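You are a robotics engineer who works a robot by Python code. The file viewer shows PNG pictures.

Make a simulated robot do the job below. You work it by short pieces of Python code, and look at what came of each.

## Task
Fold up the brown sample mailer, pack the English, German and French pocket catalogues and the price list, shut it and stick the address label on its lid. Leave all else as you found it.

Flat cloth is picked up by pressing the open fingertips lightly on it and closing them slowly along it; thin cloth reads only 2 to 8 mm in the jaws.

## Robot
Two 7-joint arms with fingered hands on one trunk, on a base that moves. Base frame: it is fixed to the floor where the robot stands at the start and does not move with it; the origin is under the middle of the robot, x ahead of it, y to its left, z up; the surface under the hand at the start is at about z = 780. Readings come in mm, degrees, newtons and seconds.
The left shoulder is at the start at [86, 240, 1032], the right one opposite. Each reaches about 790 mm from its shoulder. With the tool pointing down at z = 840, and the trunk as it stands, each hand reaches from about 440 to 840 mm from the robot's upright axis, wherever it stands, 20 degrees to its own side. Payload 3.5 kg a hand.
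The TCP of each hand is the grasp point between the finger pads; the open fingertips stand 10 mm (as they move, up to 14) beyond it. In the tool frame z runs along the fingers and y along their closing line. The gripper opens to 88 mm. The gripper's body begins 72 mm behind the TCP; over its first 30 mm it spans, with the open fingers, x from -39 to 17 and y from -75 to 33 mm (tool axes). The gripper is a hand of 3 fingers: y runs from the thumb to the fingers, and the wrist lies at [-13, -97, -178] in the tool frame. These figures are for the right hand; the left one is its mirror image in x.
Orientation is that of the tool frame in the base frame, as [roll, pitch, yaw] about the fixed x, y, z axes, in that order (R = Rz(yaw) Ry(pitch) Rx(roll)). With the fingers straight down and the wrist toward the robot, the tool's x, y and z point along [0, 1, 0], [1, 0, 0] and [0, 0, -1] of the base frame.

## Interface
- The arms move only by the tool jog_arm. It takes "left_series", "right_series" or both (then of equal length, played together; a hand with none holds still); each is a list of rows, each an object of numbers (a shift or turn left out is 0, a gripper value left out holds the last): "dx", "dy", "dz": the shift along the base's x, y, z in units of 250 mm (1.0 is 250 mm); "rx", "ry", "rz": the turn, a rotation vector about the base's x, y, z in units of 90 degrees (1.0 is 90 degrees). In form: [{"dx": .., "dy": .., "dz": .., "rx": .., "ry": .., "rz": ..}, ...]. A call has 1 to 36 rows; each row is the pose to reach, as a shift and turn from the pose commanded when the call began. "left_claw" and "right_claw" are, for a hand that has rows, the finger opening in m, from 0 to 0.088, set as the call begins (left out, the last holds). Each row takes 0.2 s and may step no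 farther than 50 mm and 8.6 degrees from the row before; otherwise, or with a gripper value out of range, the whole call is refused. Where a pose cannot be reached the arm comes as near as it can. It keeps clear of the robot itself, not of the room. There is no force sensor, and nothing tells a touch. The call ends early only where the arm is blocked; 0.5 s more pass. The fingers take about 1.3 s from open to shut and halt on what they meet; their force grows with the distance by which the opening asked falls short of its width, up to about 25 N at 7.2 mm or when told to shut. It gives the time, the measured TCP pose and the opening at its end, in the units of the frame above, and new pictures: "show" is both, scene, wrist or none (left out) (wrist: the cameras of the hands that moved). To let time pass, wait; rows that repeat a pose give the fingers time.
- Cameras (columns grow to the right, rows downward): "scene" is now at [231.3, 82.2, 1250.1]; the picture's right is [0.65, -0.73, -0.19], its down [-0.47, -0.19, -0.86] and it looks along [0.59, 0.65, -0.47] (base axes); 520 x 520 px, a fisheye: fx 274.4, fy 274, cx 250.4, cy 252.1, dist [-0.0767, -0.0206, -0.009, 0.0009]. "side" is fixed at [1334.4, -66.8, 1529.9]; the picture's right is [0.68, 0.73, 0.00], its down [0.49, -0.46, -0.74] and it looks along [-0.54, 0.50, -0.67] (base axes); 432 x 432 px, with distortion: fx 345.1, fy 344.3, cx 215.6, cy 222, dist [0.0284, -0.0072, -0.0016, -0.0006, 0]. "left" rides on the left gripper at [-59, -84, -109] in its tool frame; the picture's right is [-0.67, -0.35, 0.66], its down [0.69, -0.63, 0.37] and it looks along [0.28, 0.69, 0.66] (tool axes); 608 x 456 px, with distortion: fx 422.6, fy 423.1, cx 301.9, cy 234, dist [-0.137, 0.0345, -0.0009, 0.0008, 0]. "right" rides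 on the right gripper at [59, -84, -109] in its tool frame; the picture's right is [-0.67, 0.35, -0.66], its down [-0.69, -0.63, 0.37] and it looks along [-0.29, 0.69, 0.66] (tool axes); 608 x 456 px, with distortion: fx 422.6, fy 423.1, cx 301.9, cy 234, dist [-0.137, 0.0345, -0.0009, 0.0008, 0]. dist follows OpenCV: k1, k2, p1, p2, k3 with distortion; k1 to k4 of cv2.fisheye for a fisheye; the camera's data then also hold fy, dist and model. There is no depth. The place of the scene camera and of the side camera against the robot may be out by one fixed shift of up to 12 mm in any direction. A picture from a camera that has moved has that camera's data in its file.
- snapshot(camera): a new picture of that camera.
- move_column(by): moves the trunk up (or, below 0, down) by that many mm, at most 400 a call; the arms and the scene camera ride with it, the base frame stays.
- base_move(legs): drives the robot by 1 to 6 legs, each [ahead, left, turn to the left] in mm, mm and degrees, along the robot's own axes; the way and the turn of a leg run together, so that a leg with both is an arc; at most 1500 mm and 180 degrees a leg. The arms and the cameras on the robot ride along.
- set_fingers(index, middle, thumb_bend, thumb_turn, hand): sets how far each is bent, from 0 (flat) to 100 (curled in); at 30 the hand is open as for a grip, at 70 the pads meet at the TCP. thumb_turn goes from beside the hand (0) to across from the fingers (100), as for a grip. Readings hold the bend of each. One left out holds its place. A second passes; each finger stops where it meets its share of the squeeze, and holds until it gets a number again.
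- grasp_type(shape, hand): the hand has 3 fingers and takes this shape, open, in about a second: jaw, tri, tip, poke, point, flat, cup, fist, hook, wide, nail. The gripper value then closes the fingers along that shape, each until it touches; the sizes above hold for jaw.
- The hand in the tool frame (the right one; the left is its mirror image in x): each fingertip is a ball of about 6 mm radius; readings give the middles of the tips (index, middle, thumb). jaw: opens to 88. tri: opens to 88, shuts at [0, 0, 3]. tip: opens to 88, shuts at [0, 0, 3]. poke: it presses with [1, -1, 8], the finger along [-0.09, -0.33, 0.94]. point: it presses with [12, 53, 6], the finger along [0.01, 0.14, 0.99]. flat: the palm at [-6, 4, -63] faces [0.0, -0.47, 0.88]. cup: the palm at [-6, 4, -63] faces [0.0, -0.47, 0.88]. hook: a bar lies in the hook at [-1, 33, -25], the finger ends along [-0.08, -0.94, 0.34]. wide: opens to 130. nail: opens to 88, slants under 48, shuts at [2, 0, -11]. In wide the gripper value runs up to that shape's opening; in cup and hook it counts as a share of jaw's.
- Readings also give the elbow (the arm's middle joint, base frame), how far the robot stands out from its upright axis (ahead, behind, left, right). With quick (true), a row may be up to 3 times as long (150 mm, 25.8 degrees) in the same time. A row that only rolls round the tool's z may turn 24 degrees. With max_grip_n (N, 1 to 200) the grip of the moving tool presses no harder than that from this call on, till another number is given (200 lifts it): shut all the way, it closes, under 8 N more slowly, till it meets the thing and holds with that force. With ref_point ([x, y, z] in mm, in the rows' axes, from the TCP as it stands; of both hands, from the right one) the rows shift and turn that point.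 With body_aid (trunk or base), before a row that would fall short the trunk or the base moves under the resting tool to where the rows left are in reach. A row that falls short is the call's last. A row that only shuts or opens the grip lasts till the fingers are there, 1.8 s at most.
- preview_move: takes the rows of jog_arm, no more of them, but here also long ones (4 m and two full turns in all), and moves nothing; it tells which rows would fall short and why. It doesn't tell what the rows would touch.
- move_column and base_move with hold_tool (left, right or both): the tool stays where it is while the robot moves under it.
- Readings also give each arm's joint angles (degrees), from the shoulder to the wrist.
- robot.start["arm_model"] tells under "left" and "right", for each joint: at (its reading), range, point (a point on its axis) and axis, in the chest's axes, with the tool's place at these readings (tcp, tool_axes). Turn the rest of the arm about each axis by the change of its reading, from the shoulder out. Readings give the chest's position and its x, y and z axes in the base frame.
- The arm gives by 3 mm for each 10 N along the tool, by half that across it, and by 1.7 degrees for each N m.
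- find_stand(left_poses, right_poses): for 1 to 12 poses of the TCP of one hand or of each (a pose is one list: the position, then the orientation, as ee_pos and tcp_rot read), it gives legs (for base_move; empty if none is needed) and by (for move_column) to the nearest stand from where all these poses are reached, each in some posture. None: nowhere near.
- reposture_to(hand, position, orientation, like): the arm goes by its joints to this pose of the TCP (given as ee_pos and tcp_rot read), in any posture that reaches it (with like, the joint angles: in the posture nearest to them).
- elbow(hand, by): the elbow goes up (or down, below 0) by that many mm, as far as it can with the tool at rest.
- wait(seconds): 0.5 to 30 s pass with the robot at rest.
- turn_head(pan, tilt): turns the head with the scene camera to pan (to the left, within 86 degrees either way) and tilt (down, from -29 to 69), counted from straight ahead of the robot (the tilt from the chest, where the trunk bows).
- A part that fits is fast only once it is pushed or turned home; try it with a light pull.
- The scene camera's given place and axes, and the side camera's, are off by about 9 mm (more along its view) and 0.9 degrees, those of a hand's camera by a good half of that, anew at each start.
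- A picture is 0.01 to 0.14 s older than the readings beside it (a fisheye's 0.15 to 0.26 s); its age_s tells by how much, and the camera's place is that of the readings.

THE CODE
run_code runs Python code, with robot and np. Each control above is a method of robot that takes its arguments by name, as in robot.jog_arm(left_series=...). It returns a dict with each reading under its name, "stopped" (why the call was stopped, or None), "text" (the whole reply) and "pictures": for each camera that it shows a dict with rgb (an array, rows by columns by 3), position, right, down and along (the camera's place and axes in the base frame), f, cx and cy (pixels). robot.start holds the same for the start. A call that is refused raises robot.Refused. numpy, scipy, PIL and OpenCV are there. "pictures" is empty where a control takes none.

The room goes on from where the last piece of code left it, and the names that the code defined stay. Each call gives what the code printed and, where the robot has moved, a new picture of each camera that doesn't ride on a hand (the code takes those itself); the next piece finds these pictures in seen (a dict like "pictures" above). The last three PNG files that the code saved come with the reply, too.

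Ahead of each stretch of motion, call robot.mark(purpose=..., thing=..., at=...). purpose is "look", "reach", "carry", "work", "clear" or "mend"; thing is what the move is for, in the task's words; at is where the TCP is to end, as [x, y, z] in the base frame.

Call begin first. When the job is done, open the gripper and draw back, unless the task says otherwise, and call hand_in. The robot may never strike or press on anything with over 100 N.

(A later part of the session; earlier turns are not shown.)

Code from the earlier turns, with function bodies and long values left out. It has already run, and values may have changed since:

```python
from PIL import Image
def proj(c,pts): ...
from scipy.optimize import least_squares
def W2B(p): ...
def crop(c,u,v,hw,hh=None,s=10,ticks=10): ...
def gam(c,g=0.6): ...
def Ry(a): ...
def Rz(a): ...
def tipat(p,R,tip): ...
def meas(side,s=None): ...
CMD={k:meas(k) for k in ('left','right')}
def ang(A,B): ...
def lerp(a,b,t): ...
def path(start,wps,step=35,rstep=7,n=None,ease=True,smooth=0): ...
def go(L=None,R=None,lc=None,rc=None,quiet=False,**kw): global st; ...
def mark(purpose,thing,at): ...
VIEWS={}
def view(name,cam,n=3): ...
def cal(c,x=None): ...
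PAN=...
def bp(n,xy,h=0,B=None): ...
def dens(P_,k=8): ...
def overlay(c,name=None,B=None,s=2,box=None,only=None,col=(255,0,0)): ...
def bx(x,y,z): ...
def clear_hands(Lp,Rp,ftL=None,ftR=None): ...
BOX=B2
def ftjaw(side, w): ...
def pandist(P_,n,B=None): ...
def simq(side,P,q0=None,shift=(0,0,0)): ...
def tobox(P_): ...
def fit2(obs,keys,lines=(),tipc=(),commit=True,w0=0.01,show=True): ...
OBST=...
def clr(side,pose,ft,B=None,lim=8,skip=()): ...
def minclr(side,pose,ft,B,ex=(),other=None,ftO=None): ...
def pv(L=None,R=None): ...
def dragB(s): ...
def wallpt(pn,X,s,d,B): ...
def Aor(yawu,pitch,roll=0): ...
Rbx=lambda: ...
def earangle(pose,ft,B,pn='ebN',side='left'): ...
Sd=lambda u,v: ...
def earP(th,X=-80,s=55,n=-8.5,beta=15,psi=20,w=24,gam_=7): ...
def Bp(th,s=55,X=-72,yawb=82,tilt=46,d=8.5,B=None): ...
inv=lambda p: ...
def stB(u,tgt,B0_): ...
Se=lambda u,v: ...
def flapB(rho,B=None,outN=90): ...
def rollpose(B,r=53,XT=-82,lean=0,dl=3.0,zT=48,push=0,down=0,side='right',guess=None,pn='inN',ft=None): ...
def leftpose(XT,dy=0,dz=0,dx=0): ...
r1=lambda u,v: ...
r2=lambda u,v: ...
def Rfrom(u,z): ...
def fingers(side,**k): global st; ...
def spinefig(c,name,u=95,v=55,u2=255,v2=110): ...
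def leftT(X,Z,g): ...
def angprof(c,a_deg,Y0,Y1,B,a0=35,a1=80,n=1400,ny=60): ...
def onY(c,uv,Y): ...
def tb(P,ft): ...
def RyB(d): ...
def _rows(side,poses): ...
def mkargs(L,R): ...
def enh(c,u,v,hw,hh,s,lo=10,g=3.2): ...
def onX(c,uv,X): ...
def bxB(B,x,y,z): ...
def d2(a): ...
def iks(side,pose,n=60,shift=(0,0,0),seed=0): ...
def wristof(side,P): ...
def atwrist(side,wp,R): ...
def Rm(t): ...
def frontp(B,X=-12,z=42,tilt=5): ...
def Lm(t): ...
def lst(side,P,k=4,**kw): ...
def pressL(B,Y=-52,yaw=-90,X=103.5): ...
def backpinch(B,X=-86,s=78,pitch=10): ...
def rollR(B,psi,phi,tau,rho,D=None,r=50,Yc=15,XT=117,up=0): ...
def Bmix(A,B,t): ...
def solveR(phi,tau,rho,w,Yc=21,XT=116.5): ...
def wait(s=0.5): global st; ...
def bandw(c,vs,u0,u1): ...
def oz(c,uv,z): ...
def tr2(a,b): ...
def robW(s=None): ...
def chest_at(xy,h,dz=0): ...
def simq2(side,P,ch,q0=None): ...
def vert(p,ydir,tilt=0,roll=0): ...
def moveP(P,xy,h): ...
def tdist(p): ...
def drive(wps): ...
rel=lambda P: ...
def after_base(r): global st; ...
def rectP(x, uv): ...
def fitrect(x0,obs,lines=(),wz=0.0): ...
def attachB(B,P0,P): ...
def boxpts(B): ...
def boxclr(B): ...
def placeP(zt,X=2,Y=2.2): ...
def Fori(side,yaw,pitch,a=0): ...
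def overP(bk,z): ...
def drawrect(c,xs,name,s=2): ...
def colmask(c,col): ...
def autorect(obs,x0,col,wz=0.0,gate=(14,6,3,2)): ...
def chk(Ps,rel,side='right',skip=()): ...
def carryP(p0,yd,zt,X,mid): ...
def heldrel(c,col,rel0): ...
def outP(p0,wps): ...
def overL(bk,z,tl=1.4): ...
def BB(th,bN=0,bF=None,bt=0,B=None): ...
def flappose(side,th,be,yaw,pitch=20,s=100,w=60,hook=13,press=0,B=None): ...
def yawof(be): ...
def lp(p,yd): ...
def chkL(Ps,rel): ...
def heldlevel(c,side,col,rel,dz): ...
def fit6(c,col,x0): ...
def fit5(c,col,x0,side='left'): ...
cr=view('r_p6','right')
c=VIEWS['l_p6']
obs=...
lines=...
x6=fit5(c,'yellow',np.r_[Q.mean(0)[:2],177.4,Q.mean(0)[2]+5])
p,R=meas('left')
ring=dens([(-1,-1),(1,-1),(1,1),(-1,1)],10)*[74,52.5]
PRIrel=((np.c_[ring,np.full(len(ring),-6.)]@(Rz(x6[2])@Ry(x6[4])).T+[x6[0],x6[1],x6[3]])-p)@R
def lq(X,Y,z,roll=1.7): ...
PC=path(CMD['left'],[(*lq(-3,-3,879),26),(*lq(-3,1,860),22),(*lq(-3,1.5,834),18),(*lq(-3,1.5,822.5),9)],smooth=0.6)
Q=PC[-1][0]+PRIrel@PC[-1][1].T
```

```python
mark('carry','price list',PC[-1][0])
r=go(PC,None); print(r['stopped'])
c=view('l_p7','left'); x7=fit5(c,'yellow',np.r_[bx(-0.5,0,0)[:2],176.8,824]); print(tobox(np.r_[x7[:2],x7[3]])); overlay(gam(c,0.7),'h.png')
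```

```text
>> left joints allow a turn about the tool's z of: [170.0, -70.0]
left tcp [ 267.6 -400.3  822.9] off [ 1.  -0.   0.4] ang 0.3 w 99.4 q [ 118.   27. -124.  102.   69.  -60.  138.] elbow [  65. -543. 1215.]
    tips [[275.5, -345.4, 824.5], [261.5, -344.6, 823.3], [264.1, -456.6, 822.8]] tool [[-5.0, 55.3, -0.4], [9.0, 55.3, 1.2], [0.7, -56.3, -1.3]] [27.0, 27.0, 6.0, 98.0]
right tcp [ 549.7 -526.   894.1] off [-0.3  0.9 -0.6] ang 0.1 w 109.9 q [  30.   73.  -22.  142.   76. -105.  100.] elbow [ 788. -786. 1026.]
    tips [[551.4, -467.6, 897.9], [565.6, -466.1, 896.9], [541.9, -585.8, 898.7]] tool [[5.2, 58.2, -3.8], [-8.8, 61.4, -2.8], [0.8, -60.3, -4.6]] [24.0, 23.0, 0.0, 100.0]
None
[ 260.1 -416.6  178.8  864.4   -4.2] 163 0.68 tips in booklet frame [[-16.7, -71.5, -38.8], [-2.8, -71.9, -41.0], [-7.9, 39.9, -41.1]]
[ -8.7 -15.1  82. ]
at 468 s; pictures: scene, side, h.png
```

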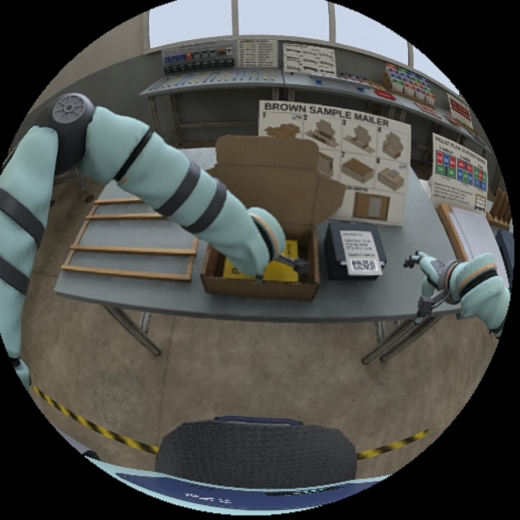

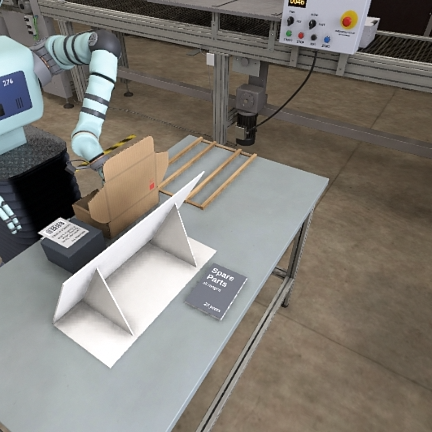

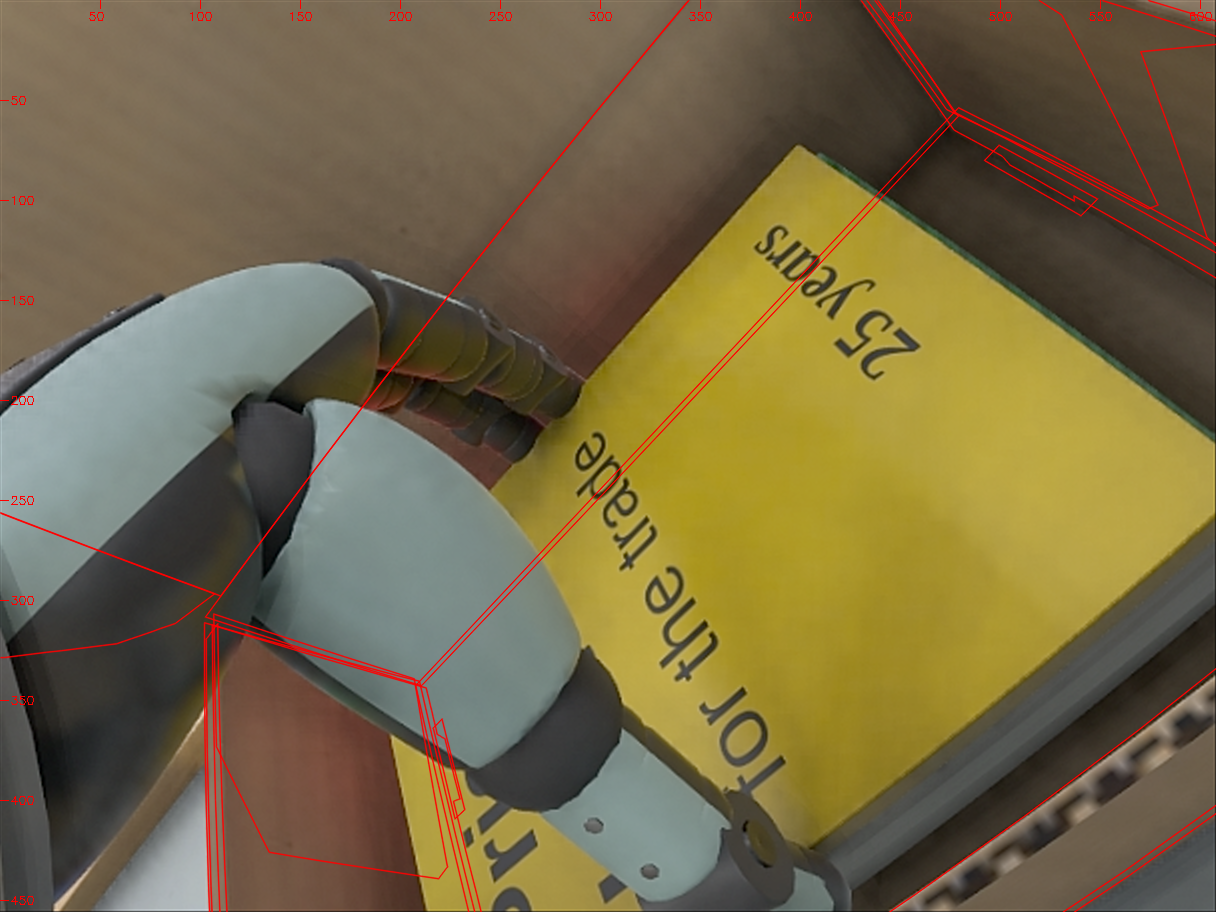

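```python
for k in ('blue','green','yellow'): OBST.pop(k,None)
FT={'left':ftjaw('left',60),'right':ftjaw('right',60)}
def flappose(side,th,be,yaw,pitch=20,s=103,hook=15,press=0,B=None):
    sg=-1 if side=='left' else 1; n='dN' if sg<0 else 'dF'; Bq=BB(th,be,B=B); R=Fori(side,yaw,pitch,Bq['a']); ft=FT[side]
    if be>=yaw: t=bp(n,(sg*(160-hook),141.3+s),-8+press,Bq)
    else:
        zh=np.r_[R[:2,2],0]; zh/=np.linalg.norm(zh); t=bp(n,(sg*160,141.3+s),-2,Bq)+hook*zh+(6.5-press)*R[:,1]
    return tipat(t,R,ft[0])
def yawof(be): return float(np.interp(be,[0,55,96],[58,56,35]))
def prehook(side,back=32,out=12):
    p,R=flappose(side,-4.5,0,58); return (p-back*R[:,2]+out*R[:,1],R)
p0=CMD['left']; A=prehook('left'); print(tobox(A[0]),ang(A[1],p0[1]))
mid=lerp(p0,A,0.35)
PL=[(p0[0]+[0,0,-0.5],p0[1])]+path(p0,[(p0[0]+[0,0,12],p0[1],12),(np.r_[p0[0][:2]+[-2,-2],874],p0[1],26),(bx(-55,-22,135),mid[1],30),(bx(-120,-12,165),lerp(p0,A,0.75)[1],30),(*A,25)],rstep=7.7,smooth=0.7)
A2=prehook('right'); q0=CMD['right']; print(ang(A2[1],q0[1]))
PR=path(q0,[(bx(225,-60,160),lerp(q0,A2,0.55)[1],30),(*A2,25)],rstep=7,smooth=0.8,n=len(PL))
ftl=np.array([[-5.5,60.3,-3.9],[10.4,61,-3],[-0.5,-61.3,-4.8]])
for a,b in zip(PL,PR): print(tobox(a[0]).round(),minclr('left',a,ftl,BOX),tobox(b[0]).round(),minclr('right',b,FT['right'],BOX))
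print(len(PL),pv(PL,PR))
KEYS=[(-4.5,0),(-2,20),(1,45),(5,65),(9,85),(12,95),(25,96),(40,97),(53,98)]
FL=[flappose('left',th,be,yawof(be)) for th,be in KEYS]; FR=[flappose('right',th,be,yawof(be)) for th,be in KEYS]
print(pv(PL+FL,PR+FR)); print(clear_hands(FL,FR,FT['left'],FT['right']))
for (th,be),a in zip(KEYS,FL):
    B_=BB(th,be); Q=bp('dN',dens(PAN['dN'][3],8),-2,B_)
    print(th,be,tobox(a[0]).round(),clr('left',a,FT['left'],B_,6),'flap-wall',min(pandist(Q,n,B_).min() for n in ('spN','inN','outN')).round(1))
```

```text
[-155.8   59.3  178.5] 88.87378679599377
86.5766277903423
[-3.  2. 40.] (4.5, 'back:m_tip') [ 283. -106.  115.] (44.8, 'label:i_tip')
[-3.  2. 46.] (4.9, 'back:m_tip') [ 276. -101.  120.] (45.5, 'label:i_tip')
[-4.  1. 64.] (6.5, 'back:m_tip') [269. -95. 126.] (48.2, 'label:i_tip')
[-6. -1. 86.] (10.1, 'lid:m_tip') [262. -90. 131.] (52.4, 'label:i_tip')
[-15.  -5. 101.] (16.2, 'lid:i_tip') [255. -84. 137.] (56.2, 'label:m_tip')
[-27. -10. 111.] (22.9, 'lid:i_tip') [248. -78. 142.] (59.6, 'label:m_tip')
[-39. -15. 121.] (30.1, 'lid:i_tip') [241. -73. 148.] (63.5, 'label:m_tip')
[-51. -20. 131.] (37.2, 'lid:i_tip') [234. -67. 153.] (67.9, 'label:m_tip')
[-64. -21. 139.] (40.7, 'lid:i_tip') [227. -60. 158.] (72.0, 'label:m_tip')
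[-78. -19. 145.] (41.7, 'dN:i_tip') [218. -48. 162.] (73.4, 'label:t_tip')
[-91. -16. 152.] (43.0, 'dN:i_tip') [209. -32. 164.] (73.9, 'label:t_tip')
[-105.  -14.  158.] (44.6, 'dN:i_tip') [199. -15. 167.] (77.1, 'label:t_tip')
[-118.   -9.  164.] (43.5, 'dN:i_tip') [189.   1. 170.] (68.6, 'dF:i_tip')
[-129.    6.  168.] (33.8, 'dN:i_tip') [180.  18. 172.] (52.6, 'dF:i_tip')
[-140.   28.  173.] (28.1, 'dN:i_tip') [170.  34. 175.] (37.1, 'dF:i_tip')
[-150.   49.  177.] (35.6, 'dN:i_tip') [161.  51. 177.] (23.3, 'dF:i_tip')
[-156.   59.  179.] (42.5, 'dN:i_tip') [156.  59. 179.] (17.9, 'dF:i_tip')
17 every row is in reach
every row is in reach
[149. 146. 123. 121. 118. 112. 111. 110. 108.]
-4.5 0 [-130.   78.  168.] ['dN:i4:0'] flap-wall 5.7
-2 20 [-126.   53.  169.] ['dN:i4:1'] flap-wall 4.2
1 45 [-113.   25.  167.] ['dN:i4:0'] flap-wall 3.3
5 65 [-100.    3.  164.] ['dN:i_tip:0'] flap-wall 2.2
9 85 [-90. -14. 160.] ['dN:i_tip:-0'] flap-wall 2.5
12 95 [-85. -22. 156.] ['dN:i_tip:-0'] flap-wall 3.1
25 96 [-85. -41. 139.] ['dN:i_tip:0'] flap-wall 2.5
40 97 [-84. -57. 114.] ['dN:i_tip:0'] flap-wall 2.6
53 98 [-83. -66.  90.] ['spN:m_tip:5', 'inN:m_tip:6', 'dN:i_tip:0'] flap-wall 2.7
at 468 s; pictures: scene, side
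```

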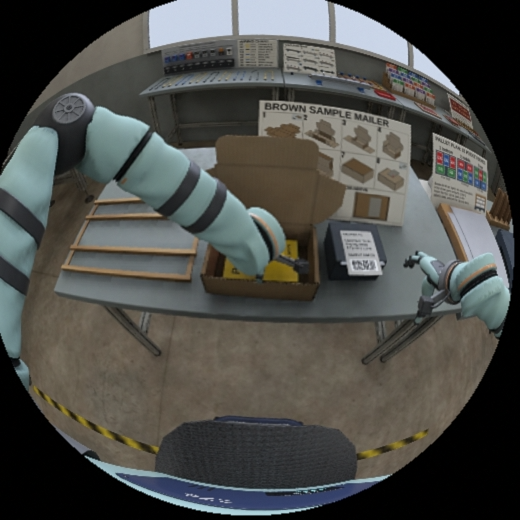

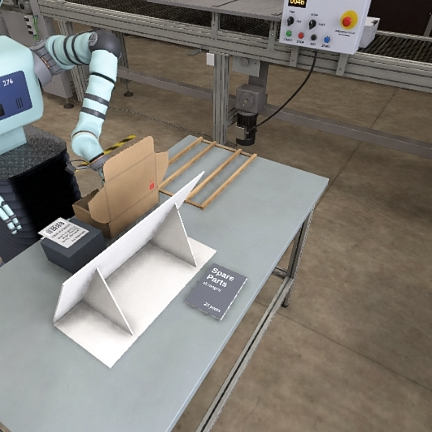

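```python
mark('reach',"mailer's dust flaps",PL[-1][0])
r=go(PL,PR,lc=109,rc=60); print(r['stopped'])
cl=view('l_h0','left'); overlay(gam(cl,0.8),'Sa.png'); cr=view('r_h0','right'); overlay(gam(cr,0.8),'Sb.png')
c=view('sc_h0','scene'); overlay(c,'h.png',s=4,box=(150,120,410,330))
```

```text
>> left joints allow a turn about the tool's z of: [240.0, -60.0]
  >> right joints allow a turn about the tool's z of: [40.0, -240.0]
left tcp [ 117.3 -333.6  961.1] off [-0.1  0.5  0.2] ang 0.5 w 109.1 q [ 41.  48. -38. 123.  17. -90. 173.] elbow [-147. -667.  947.]
    tips [[68.3, -300.5, 968.5], [63.5, -302.8, 954.1], [163.5, -372.5, 962.4]] tool [[-6.0, 59.2, -3.5], [9.1, 61.6, -2.9], [0.0, -60.2, -5.5]] [23.0, 23.0, 0.0, 100.0]
right tcp [ 428.9 -352.   960.5] off [ 0.5 -0.5 -0.4] ang 0.3 w 60.4 q [ 31.  15. -20. 120.   3. -87. 141.] elbow [ 567. -739.  847.]
    tips [[458.5, -331.0, 964.8], [460.2, -335.3, 950.6], [395.3, -366.4, 960.3]] tool [[5.6, 36.0, 2.4], [-9.3, 35.5, 3.0], [0.9, -36.4, 3.5]] [43.0, 43.0, 42.0, 99.0]
None
at 473 s; pictures: scene, side, Sa.png, Sb.png, h.png
```

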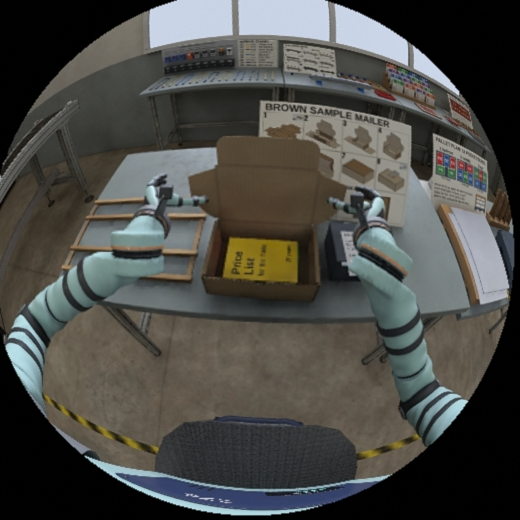

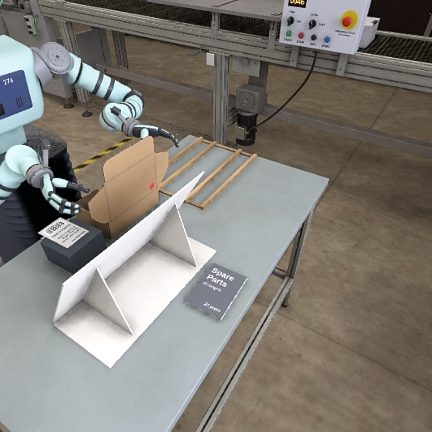

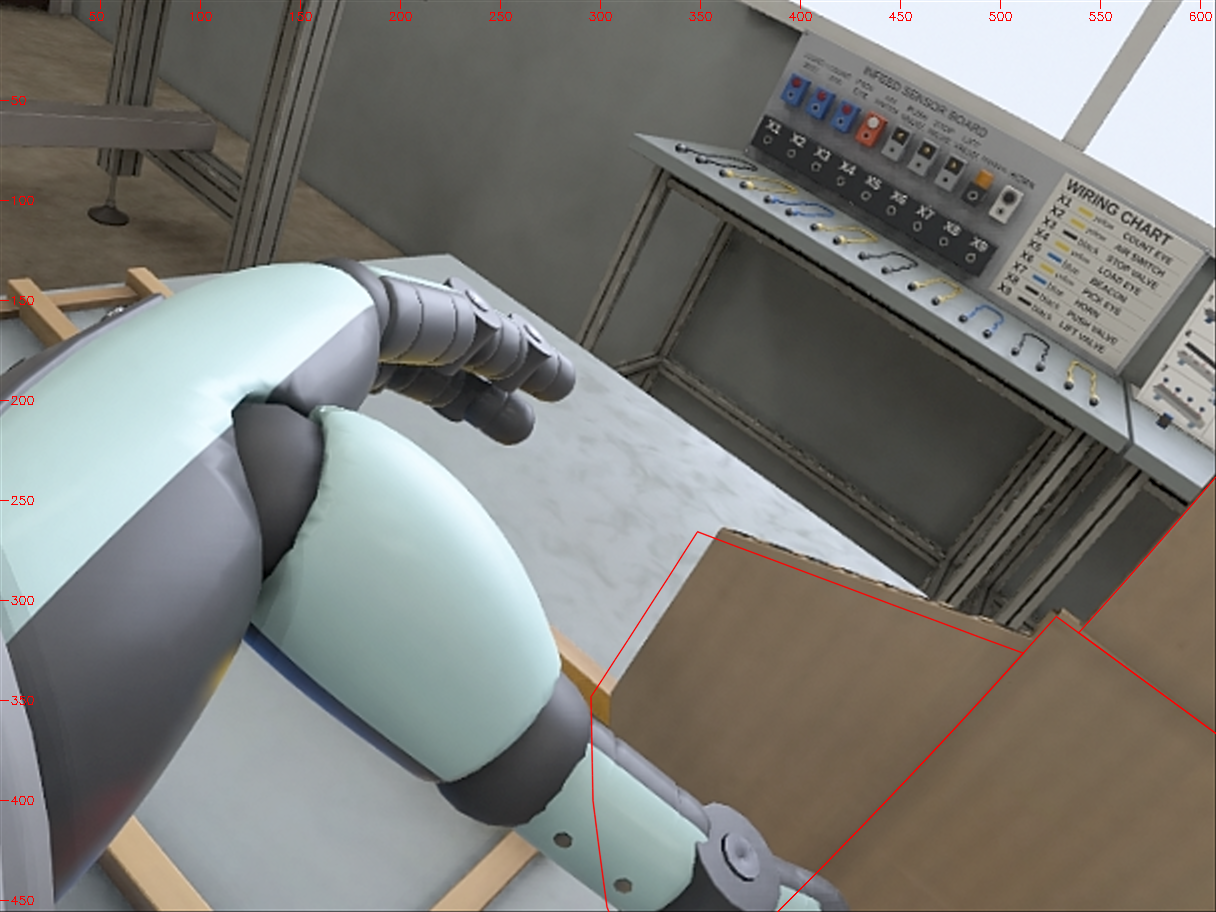

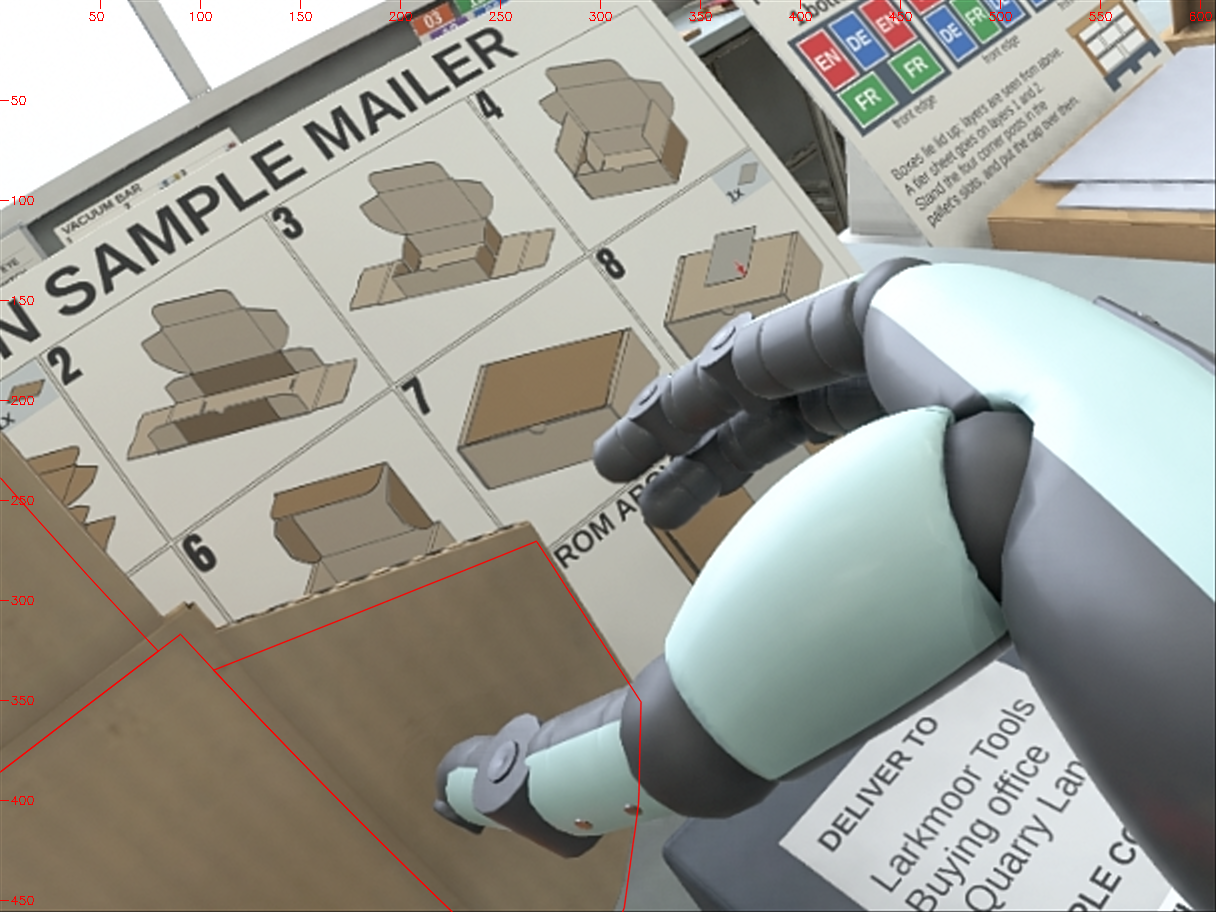

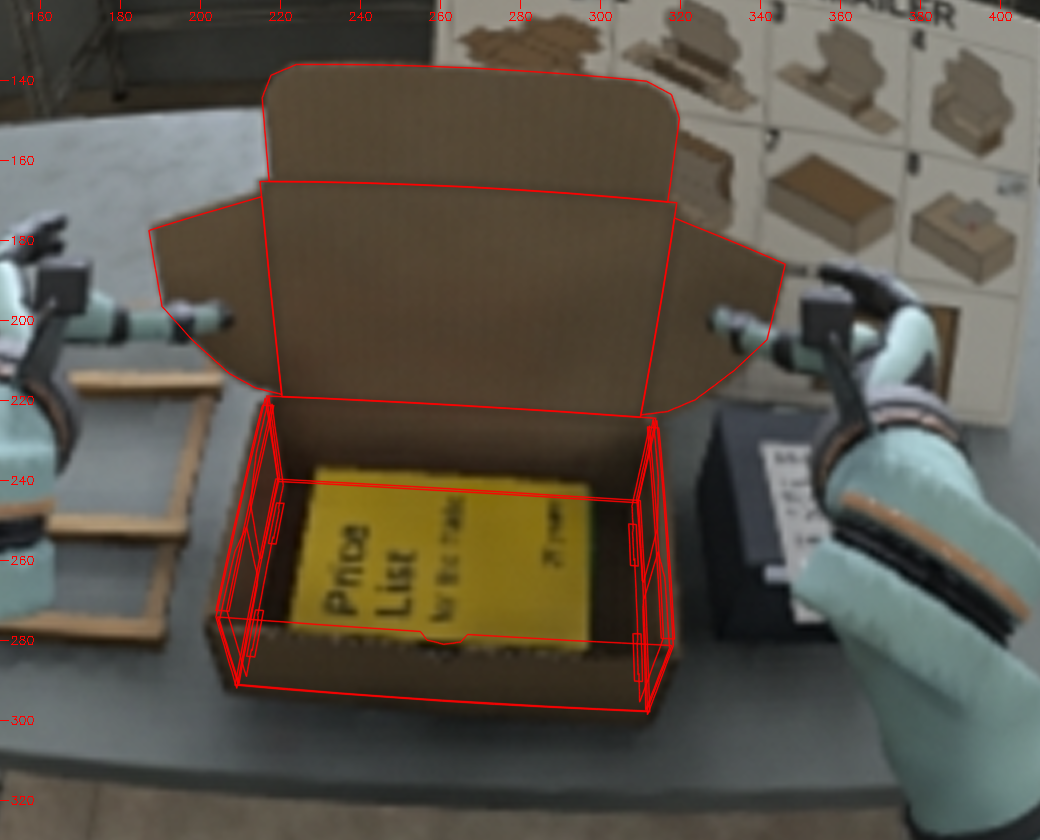

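```python
cl=VIEWS['l_h0']; cr=VIEWS['r_h0']
o=np.hstack([crop(cl,345,305,55,55,5,ticks=20),crop(cl,535,305,55,55,5,ticks=20)]); o2=np.hstack([crop(cr,95,305,55,55,5,ticks=20),crop(cr,285,305,55,55,5,ticks=20)])
Image.fromarray(np.vstack([o,o2])).save('Sa.png')
c=view('sd_h0','side'); overlay(c,'Sb.png',s=7,box=(60,120,200,250))
```

```text
at 473 s; pictures: Sa.png, Sb.png
```

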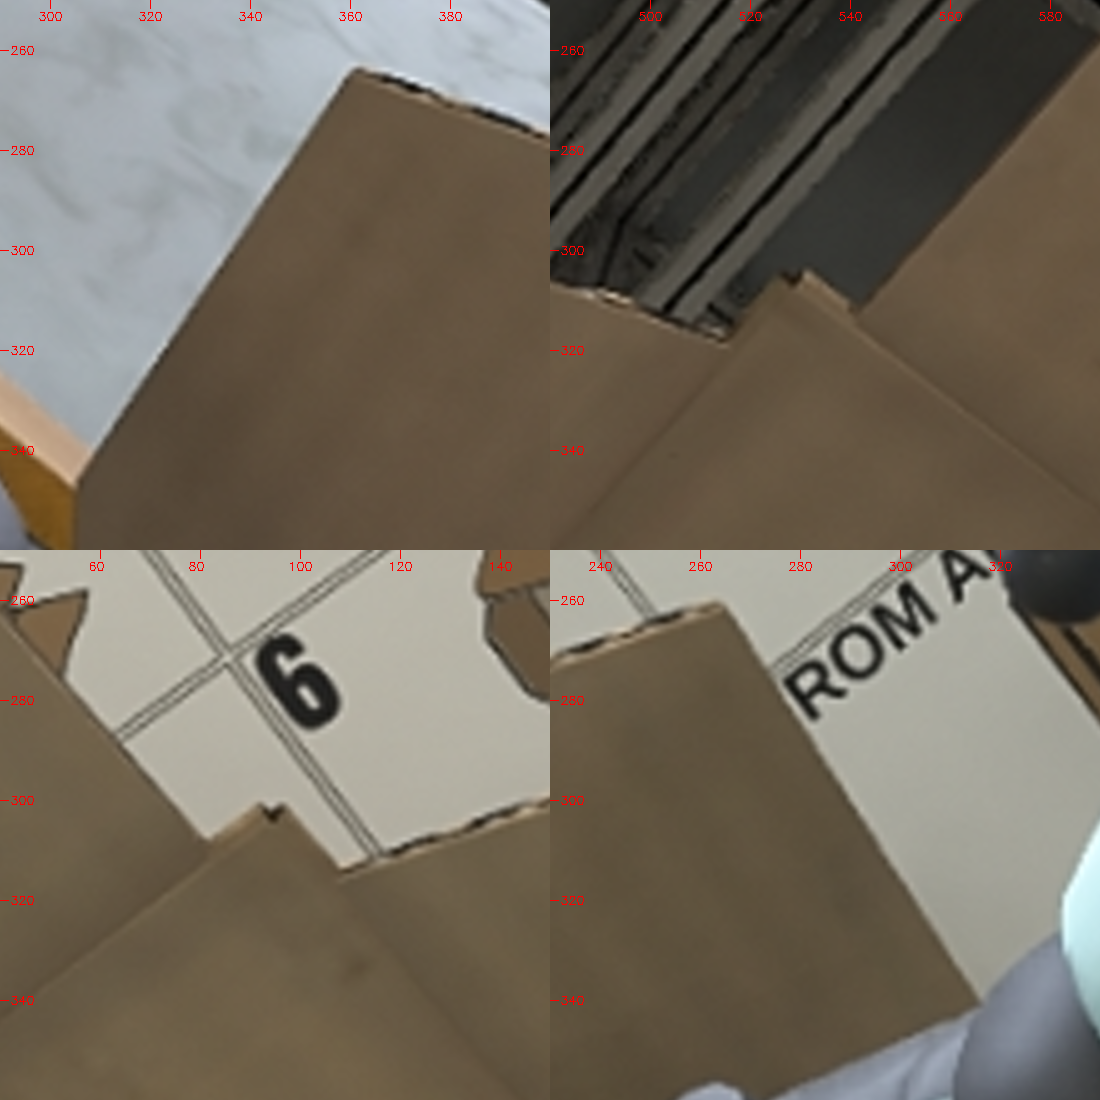

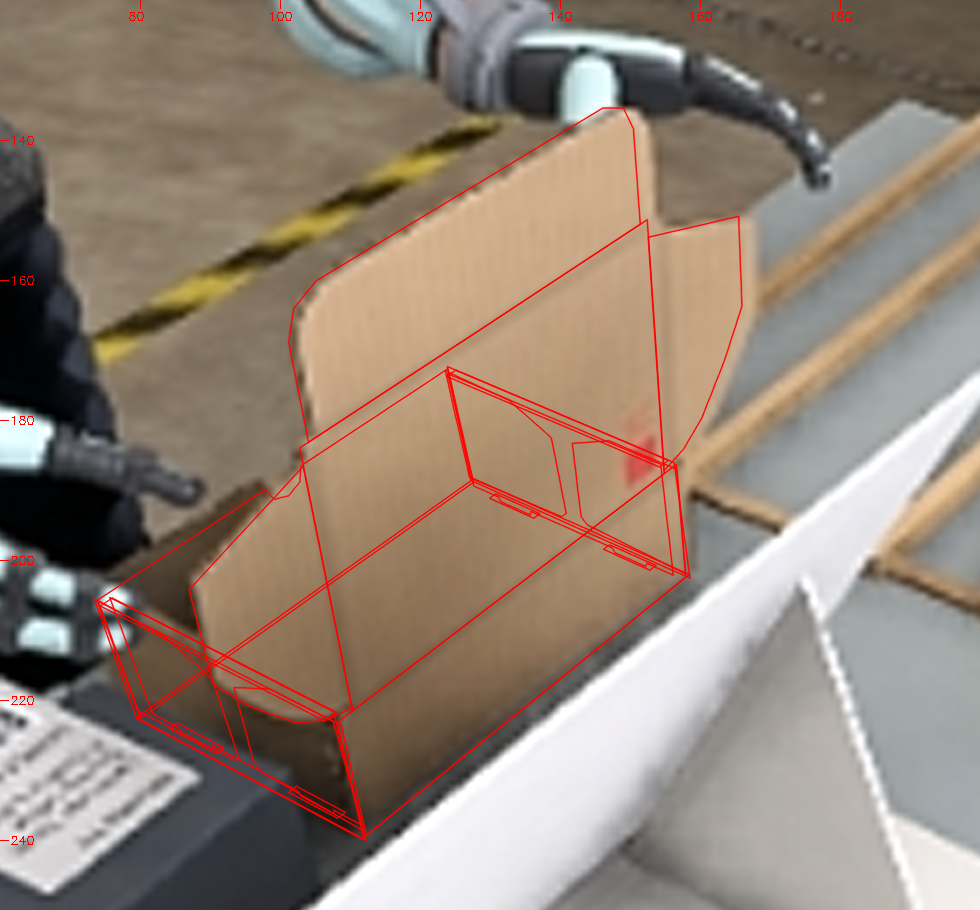

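```python
cp6=VIEWS['l_p6']
def lidres(x,free):
    d=dict(x=BOX['x'],y=BOX['y'],a=BOX['a'],lid=BOX['lid'],dz=0.,D=160.,s2=252.,s1=203.,s3=272.,dN=0.,dF=0.); d.update(zip(free,x)); B=dict(BOX); B.update({k:d[k] for k in ('x','y','a','lid','dz','dN','dF')})
    o=[]
    for c,sg,n,uvs in ((cl,-1,'dN',[(529,307.5),(516,319.5),(359.5,265.5),(305,346.5),(541.5,314)]),(cr,1,'dF',[(94.5,304),(108.5,316),(264,262.5),None,(82,311)])):
        Ps=[bp('lid',(sg*99.5,280.8),0,B),bp(n,(sg*99.5,d['s3']),0,B),bp(n,(sg*d['D'],d['s2']),0,B),bp(n,(sg*d['D'],d['s1']),0,B),bp('lid',(sg*95,280.8),0,B)]
        for P_,uv in zip(Ps,uvs):
            if uv: o+=list(proj(cal(c),W2B(P_))-np.array(uv))
    for pn,xy,uv in (('spF',(186.7,-68),(561.5,111)),('spF',(186.7,68),(382,11.5))): o+=list(0.5*(proj(cal(cp6),W2B(bp(pn,xy,-2,B)))-np.array(uv)))
    return np.array(o),d
for free in (['x','y','a','lid'],['x','y','a','lid','dz','s1','s2','s3'],['x','y','a','lid','dz','s1','s2','s3','D'],['x','y','a','lid','s1','s2','s3','D']):
    x0=[lidres([],[])[1][k] for k in free]; s=least_squares(lambda x:lidres(x,free)[0],x0); print(dict(zip(free,s.x.round(1).tolist())),s.fun.round(1).tolist())
```

```text
{'x': 271.6, 'y': -402.6, 'a': -3.2, 'lid': -5.8} [3.7, -4.8, 1.1, 1.4, 0.4, -1.0, -1.8, 1.1, 1.8, -3.6, -1.0, -0.4, 0.5, 5.3, -0.5, 0.2, 1.1, 0.4, 2.6, -3.4, -0.0, -1.1]
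{'x': 271.9, 'y': -401.1, 'a': -3.0, 'lid': -5.7, 'dz': -1.5, 's1': 204.7, 's2': 252.5, 's3': 273.8} [1.3, -2.8, 2.0, -0.5, 0.1, 0.2, -0.3, -0.2, -0.7, -1.7, 1.0, 0.8, -0.7, 2.8, -1.3, 0.7, 3.3, 1.6, 1.9, -3.9, 0.1, -0.7]
{'x': 272.0, 'y': -401.0, 'a': -3.0, 'lid': -5.7, 'dz': -1.6, 's1': 204.5, 's2': 252.4, 's3': 273.8, 'D': 160.2} [1.2, -2.9, 1.9, -0.5, -0.3, 0.0, -0.6, -0.4, -0.8, -1.8, 1.2, 0.7, -0.6, 2.7, -0.9, 0.4, 3.4, 1.5, 1.8, -3.9, 0.1, -0.7]
{'x': 271.8, 'y': -403.8, 'a': -3.0, 'lid': -6.0, 's1': 205.3, 's2': 252.3, 's3': 273.3, 'D': 159.7} [3.3, -3.5, 2.8, 0.1, -0.3, -0.1, -0.7, -0.5, 1.4, -2.3, -0.9, 0.4, -1.5, 3.7, -1.0, 0.5, 1.2, 1.2, 4.0, -3.4, 0.4, -1.0]
at 473 s; pictures: none, as the robot has not moved
```

```python
BOX.update(x=271.3,y=-402.0,a=-3.1,lid=-5.8)
FT['right']=np.array([[5.4,35.8,2.4],[-9.3,35.7,3.0],[0.5,-36.4,2.8]]); FT['left']=FT['right']*[-1,1,1]
def thof(be): return float(np.interp(be,[0,20,45,65,85,95],[-9,-6,-1,4,9,12]))
def seq(side):
    h=flappose(side,-9,0,58,press=-5); h0=(h[0]-8*h[1][:,2]+3*h[1][:,1],h[1])
    return path(CMD[side],[(*h0,16),(*h,9)],n=4,ease=False)+[flappose(side,thof(be),be,yawof(be)) for be in (0,7,16,26,36,45)]
SL=seq('left'); SR=seq('right')
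for a,b in zip(SL[:5],SR[:5]): print(tobox(a[0]).round(),minclr('left',a,FT['left'],BOX),tobox(b[0]).round(),minclr('right',b,FT['right'],BOX))
t=pv(SL,SR); print(t)
if 'every row' in t:
    mark('work',"mailer's dust flaps",SL[-1][0])
    r=go(SL,SR,lc=60); print(r['stopped'])
    B_=BB(thof(45),45)
    cl=view('l_h1','left'); overlay(gam(cl,0.8),'Sa.png',B_); cr=view('r_h1','right'); overlay(gam(cr,0.8),'Sb.png',B_)
    c=view('sc_h1','scene'); overlay(c,'h.png',B_,s=4,box=(150,120,410,330))
```

```text
[-151.   69.  175.] (13.2, 'dN:i_tip') [149.  68. 175.] (11.2, 'dF:i_tip')
[-145.   78.  171.] (8.5, 'dN:i_tip') [144.  78. 171.] (7.7, 'dF:i_tip')
[-139.   85.  168.] (6.6, 'dN:i4') [138.  85. 168.] (6.5, 'dF:i4')
[-134.   89.  166.] (4.6, 'dN:i4') [134.  89. 166.] (4.6, 'dF:i4')
[-129.   86.  166.] (-0.1, 'dN:i4') [129.  86. 166.] (-0.1, 'dF:i4')
every row is in reach
  >> left joints allow a turn about the tool's z of: [240.0, -50.0]
  >> right joints allow a turn about the tool's z of: [30.0, -250.0]
left tcp [ 158.9 -368.9  950.8] off [-1.5 -0.7  0. ] ang 0.6 w 62.5 q [ 29.  25. -28. 126.   5. -90. 152.] elbow [ -62. -715.  856.]
    tips [[130.7, -344.0, 954.7], [130.1, -347.4, 940.8], [190.8, -388.8, 949.5]] tool [[-4.5, 37.5, 1.9], [9.6, 35.8, 3.7], [0.0, -37.5, 3.1]] [41.0, 43.0, 41.0, 99.0]
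right tcp [ 386.7 -382.1  951.2] off [ 1.5 -1.7  0.4] ang 0.4 w 61.4 q [ 28.  10. -26. 123.  -4. -89. 142.] elbow [ 544. -755.  834.]
    tips [[414.5, -359.3, 954.5], [418.8, -363.9, 941.7], [353.4, -397.3, 950.7]] tool [[5.0, 35.5, 4.2], [-9.2, 36.9, 2.9], [0.9, -36.4, 3.5]] [42.0, 42.0, 42.0, 99.0]
None
at 475 s; pictures: scene, side, Sa.png, Sb.png, h.png
```

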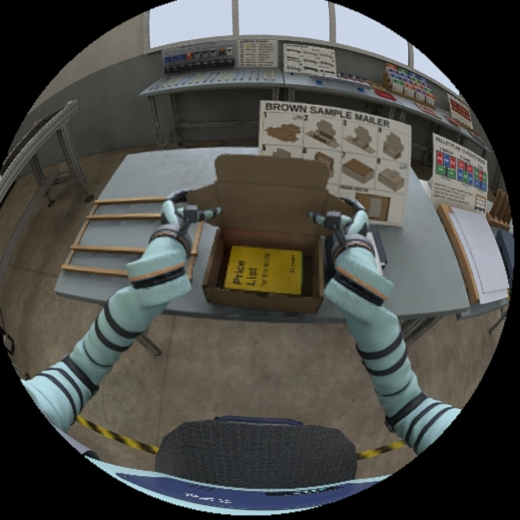

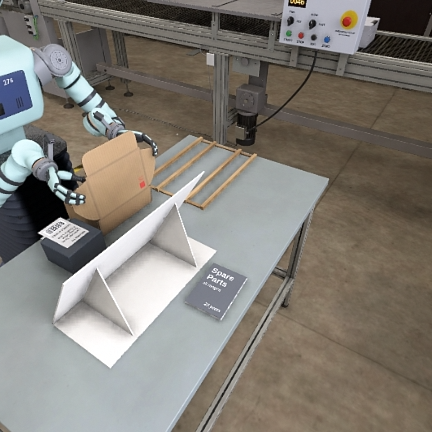

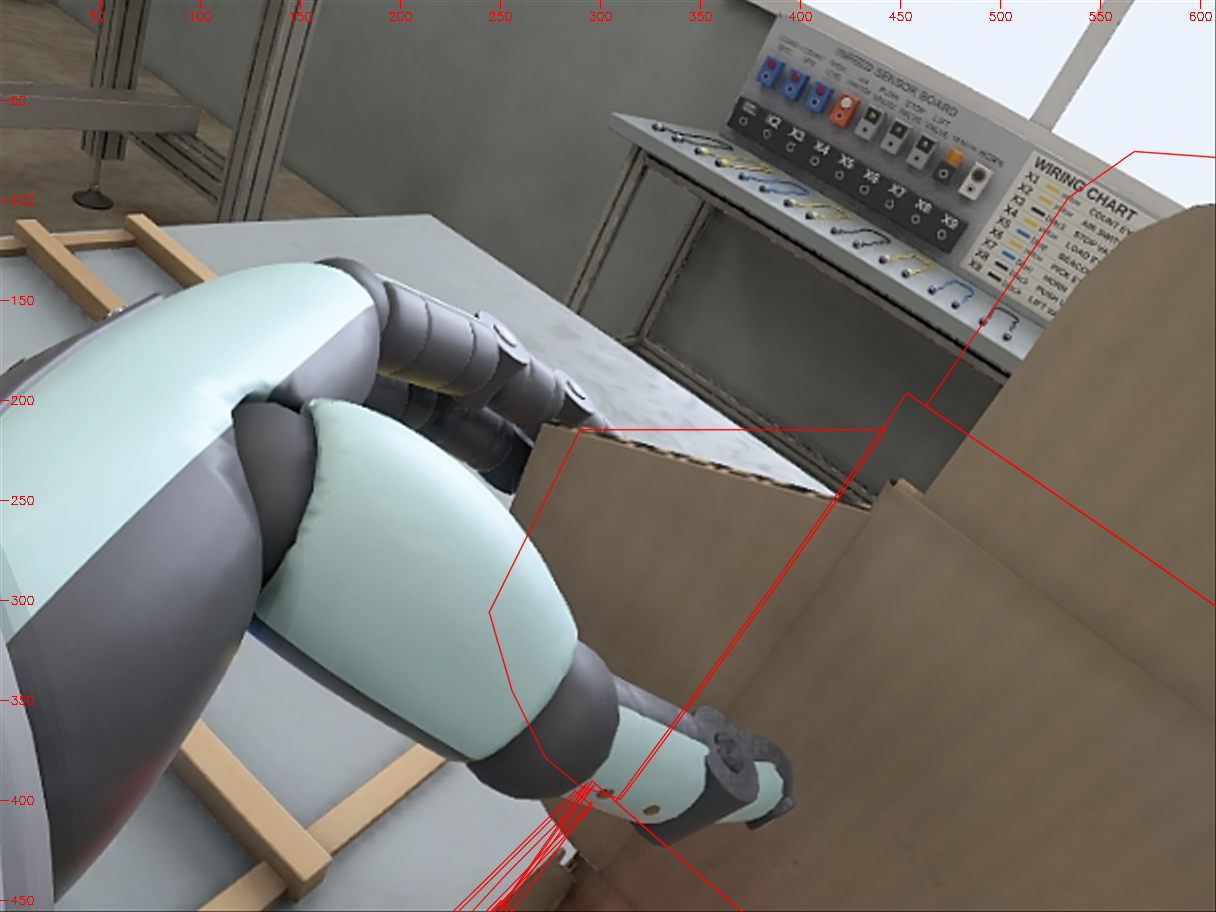

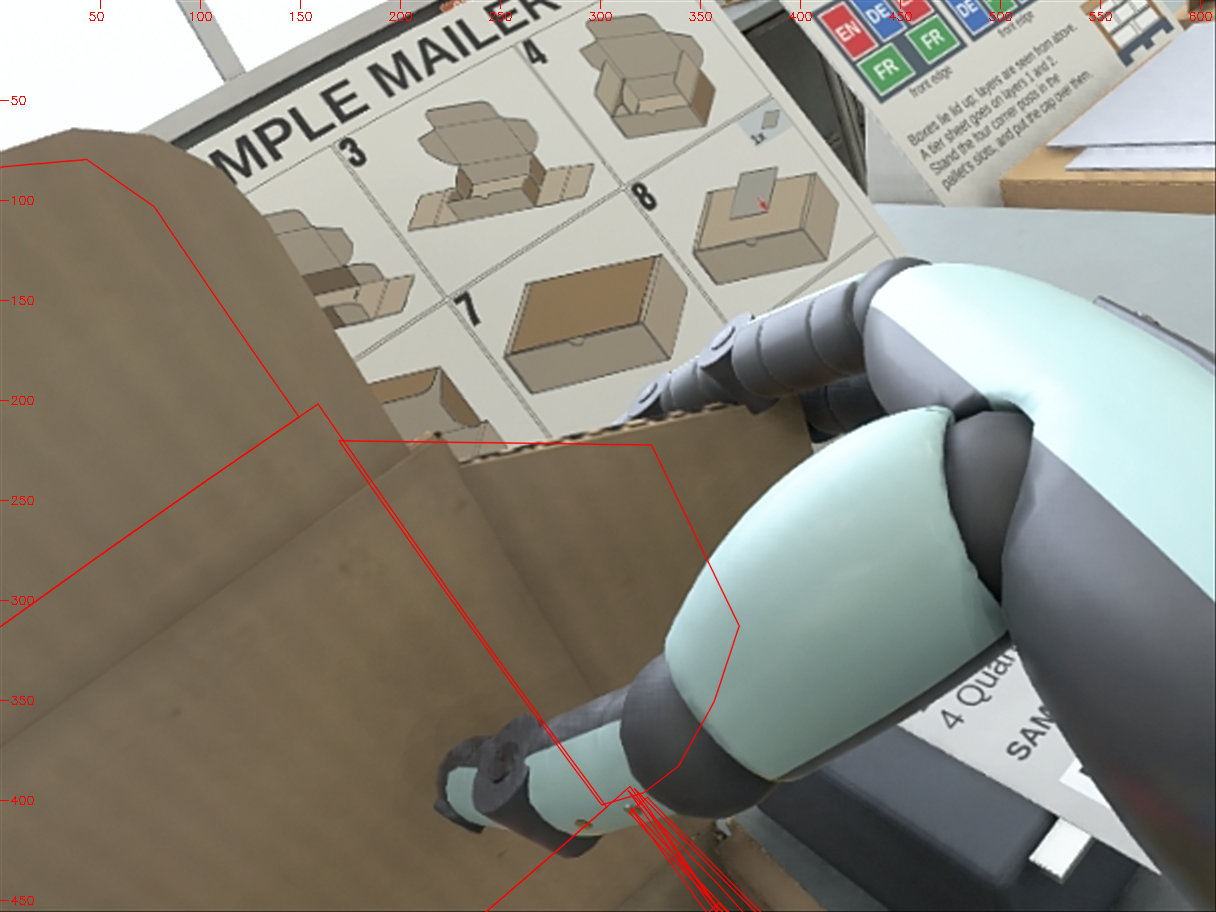

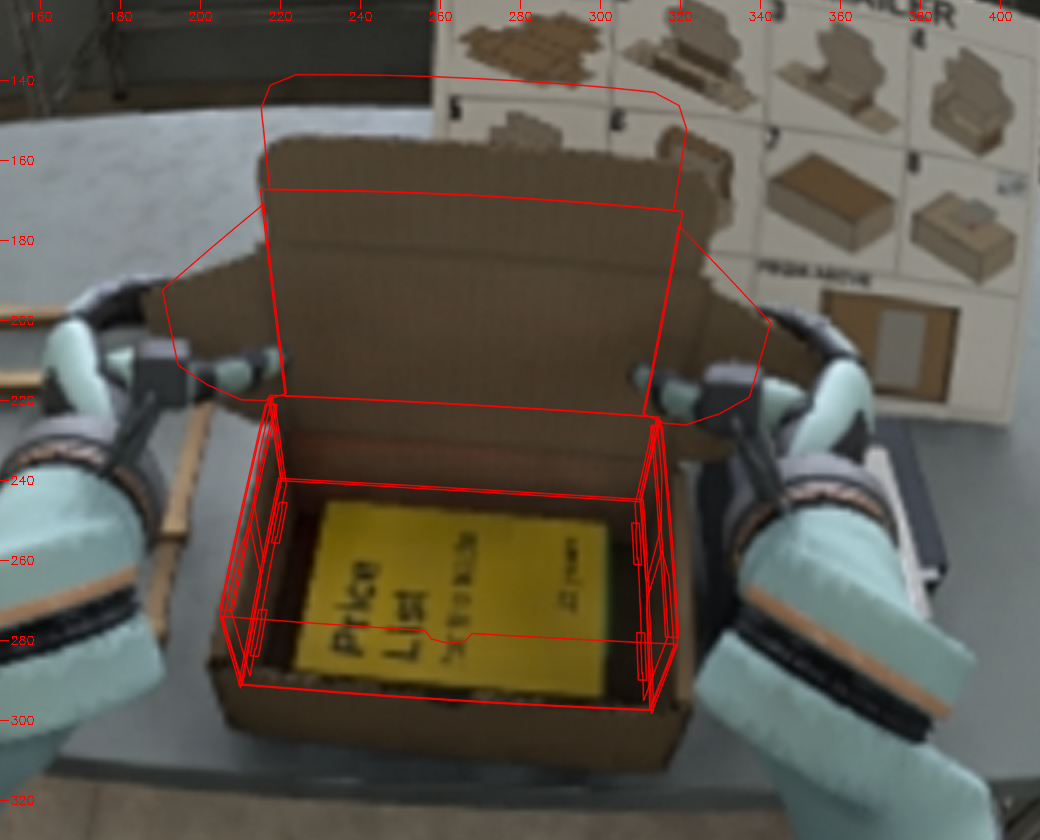

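```python
cl=VIEWS['l_h1']; cr=VIEWS['r_h1']; cs=VIEWS['sc_h1']; cs0=VIEWS['sc_h0']
o=np.hstack([crop(gam(cl,.7),290,230,45,45,4,ticks=20),crop(gam(cl,.7),445,245,45,45,4,ticks=20),crop(gam(cl,.7),290,410,45,45,4,ticks=20)]); o2=np.hstack([crop(gam(cr,.7),220,220,45,45,4,ticks=20),crop(gam(cr,.7),390,210,45,45,4,ticks=20),crop(gam(cr,.7),360,410,45,45,4,ticks=20)])
Image.fromarray(np.vstack([o,o2])).save('Sa.png')
Image.fromarray(np.vstack([crop(gam(k,.6),265,285,75,40,8,ticks=10) for k in (cs0,cs)])).save('Sb.png')
```

```text
at 475 s; pictures: Sa.png, Sb.png
```

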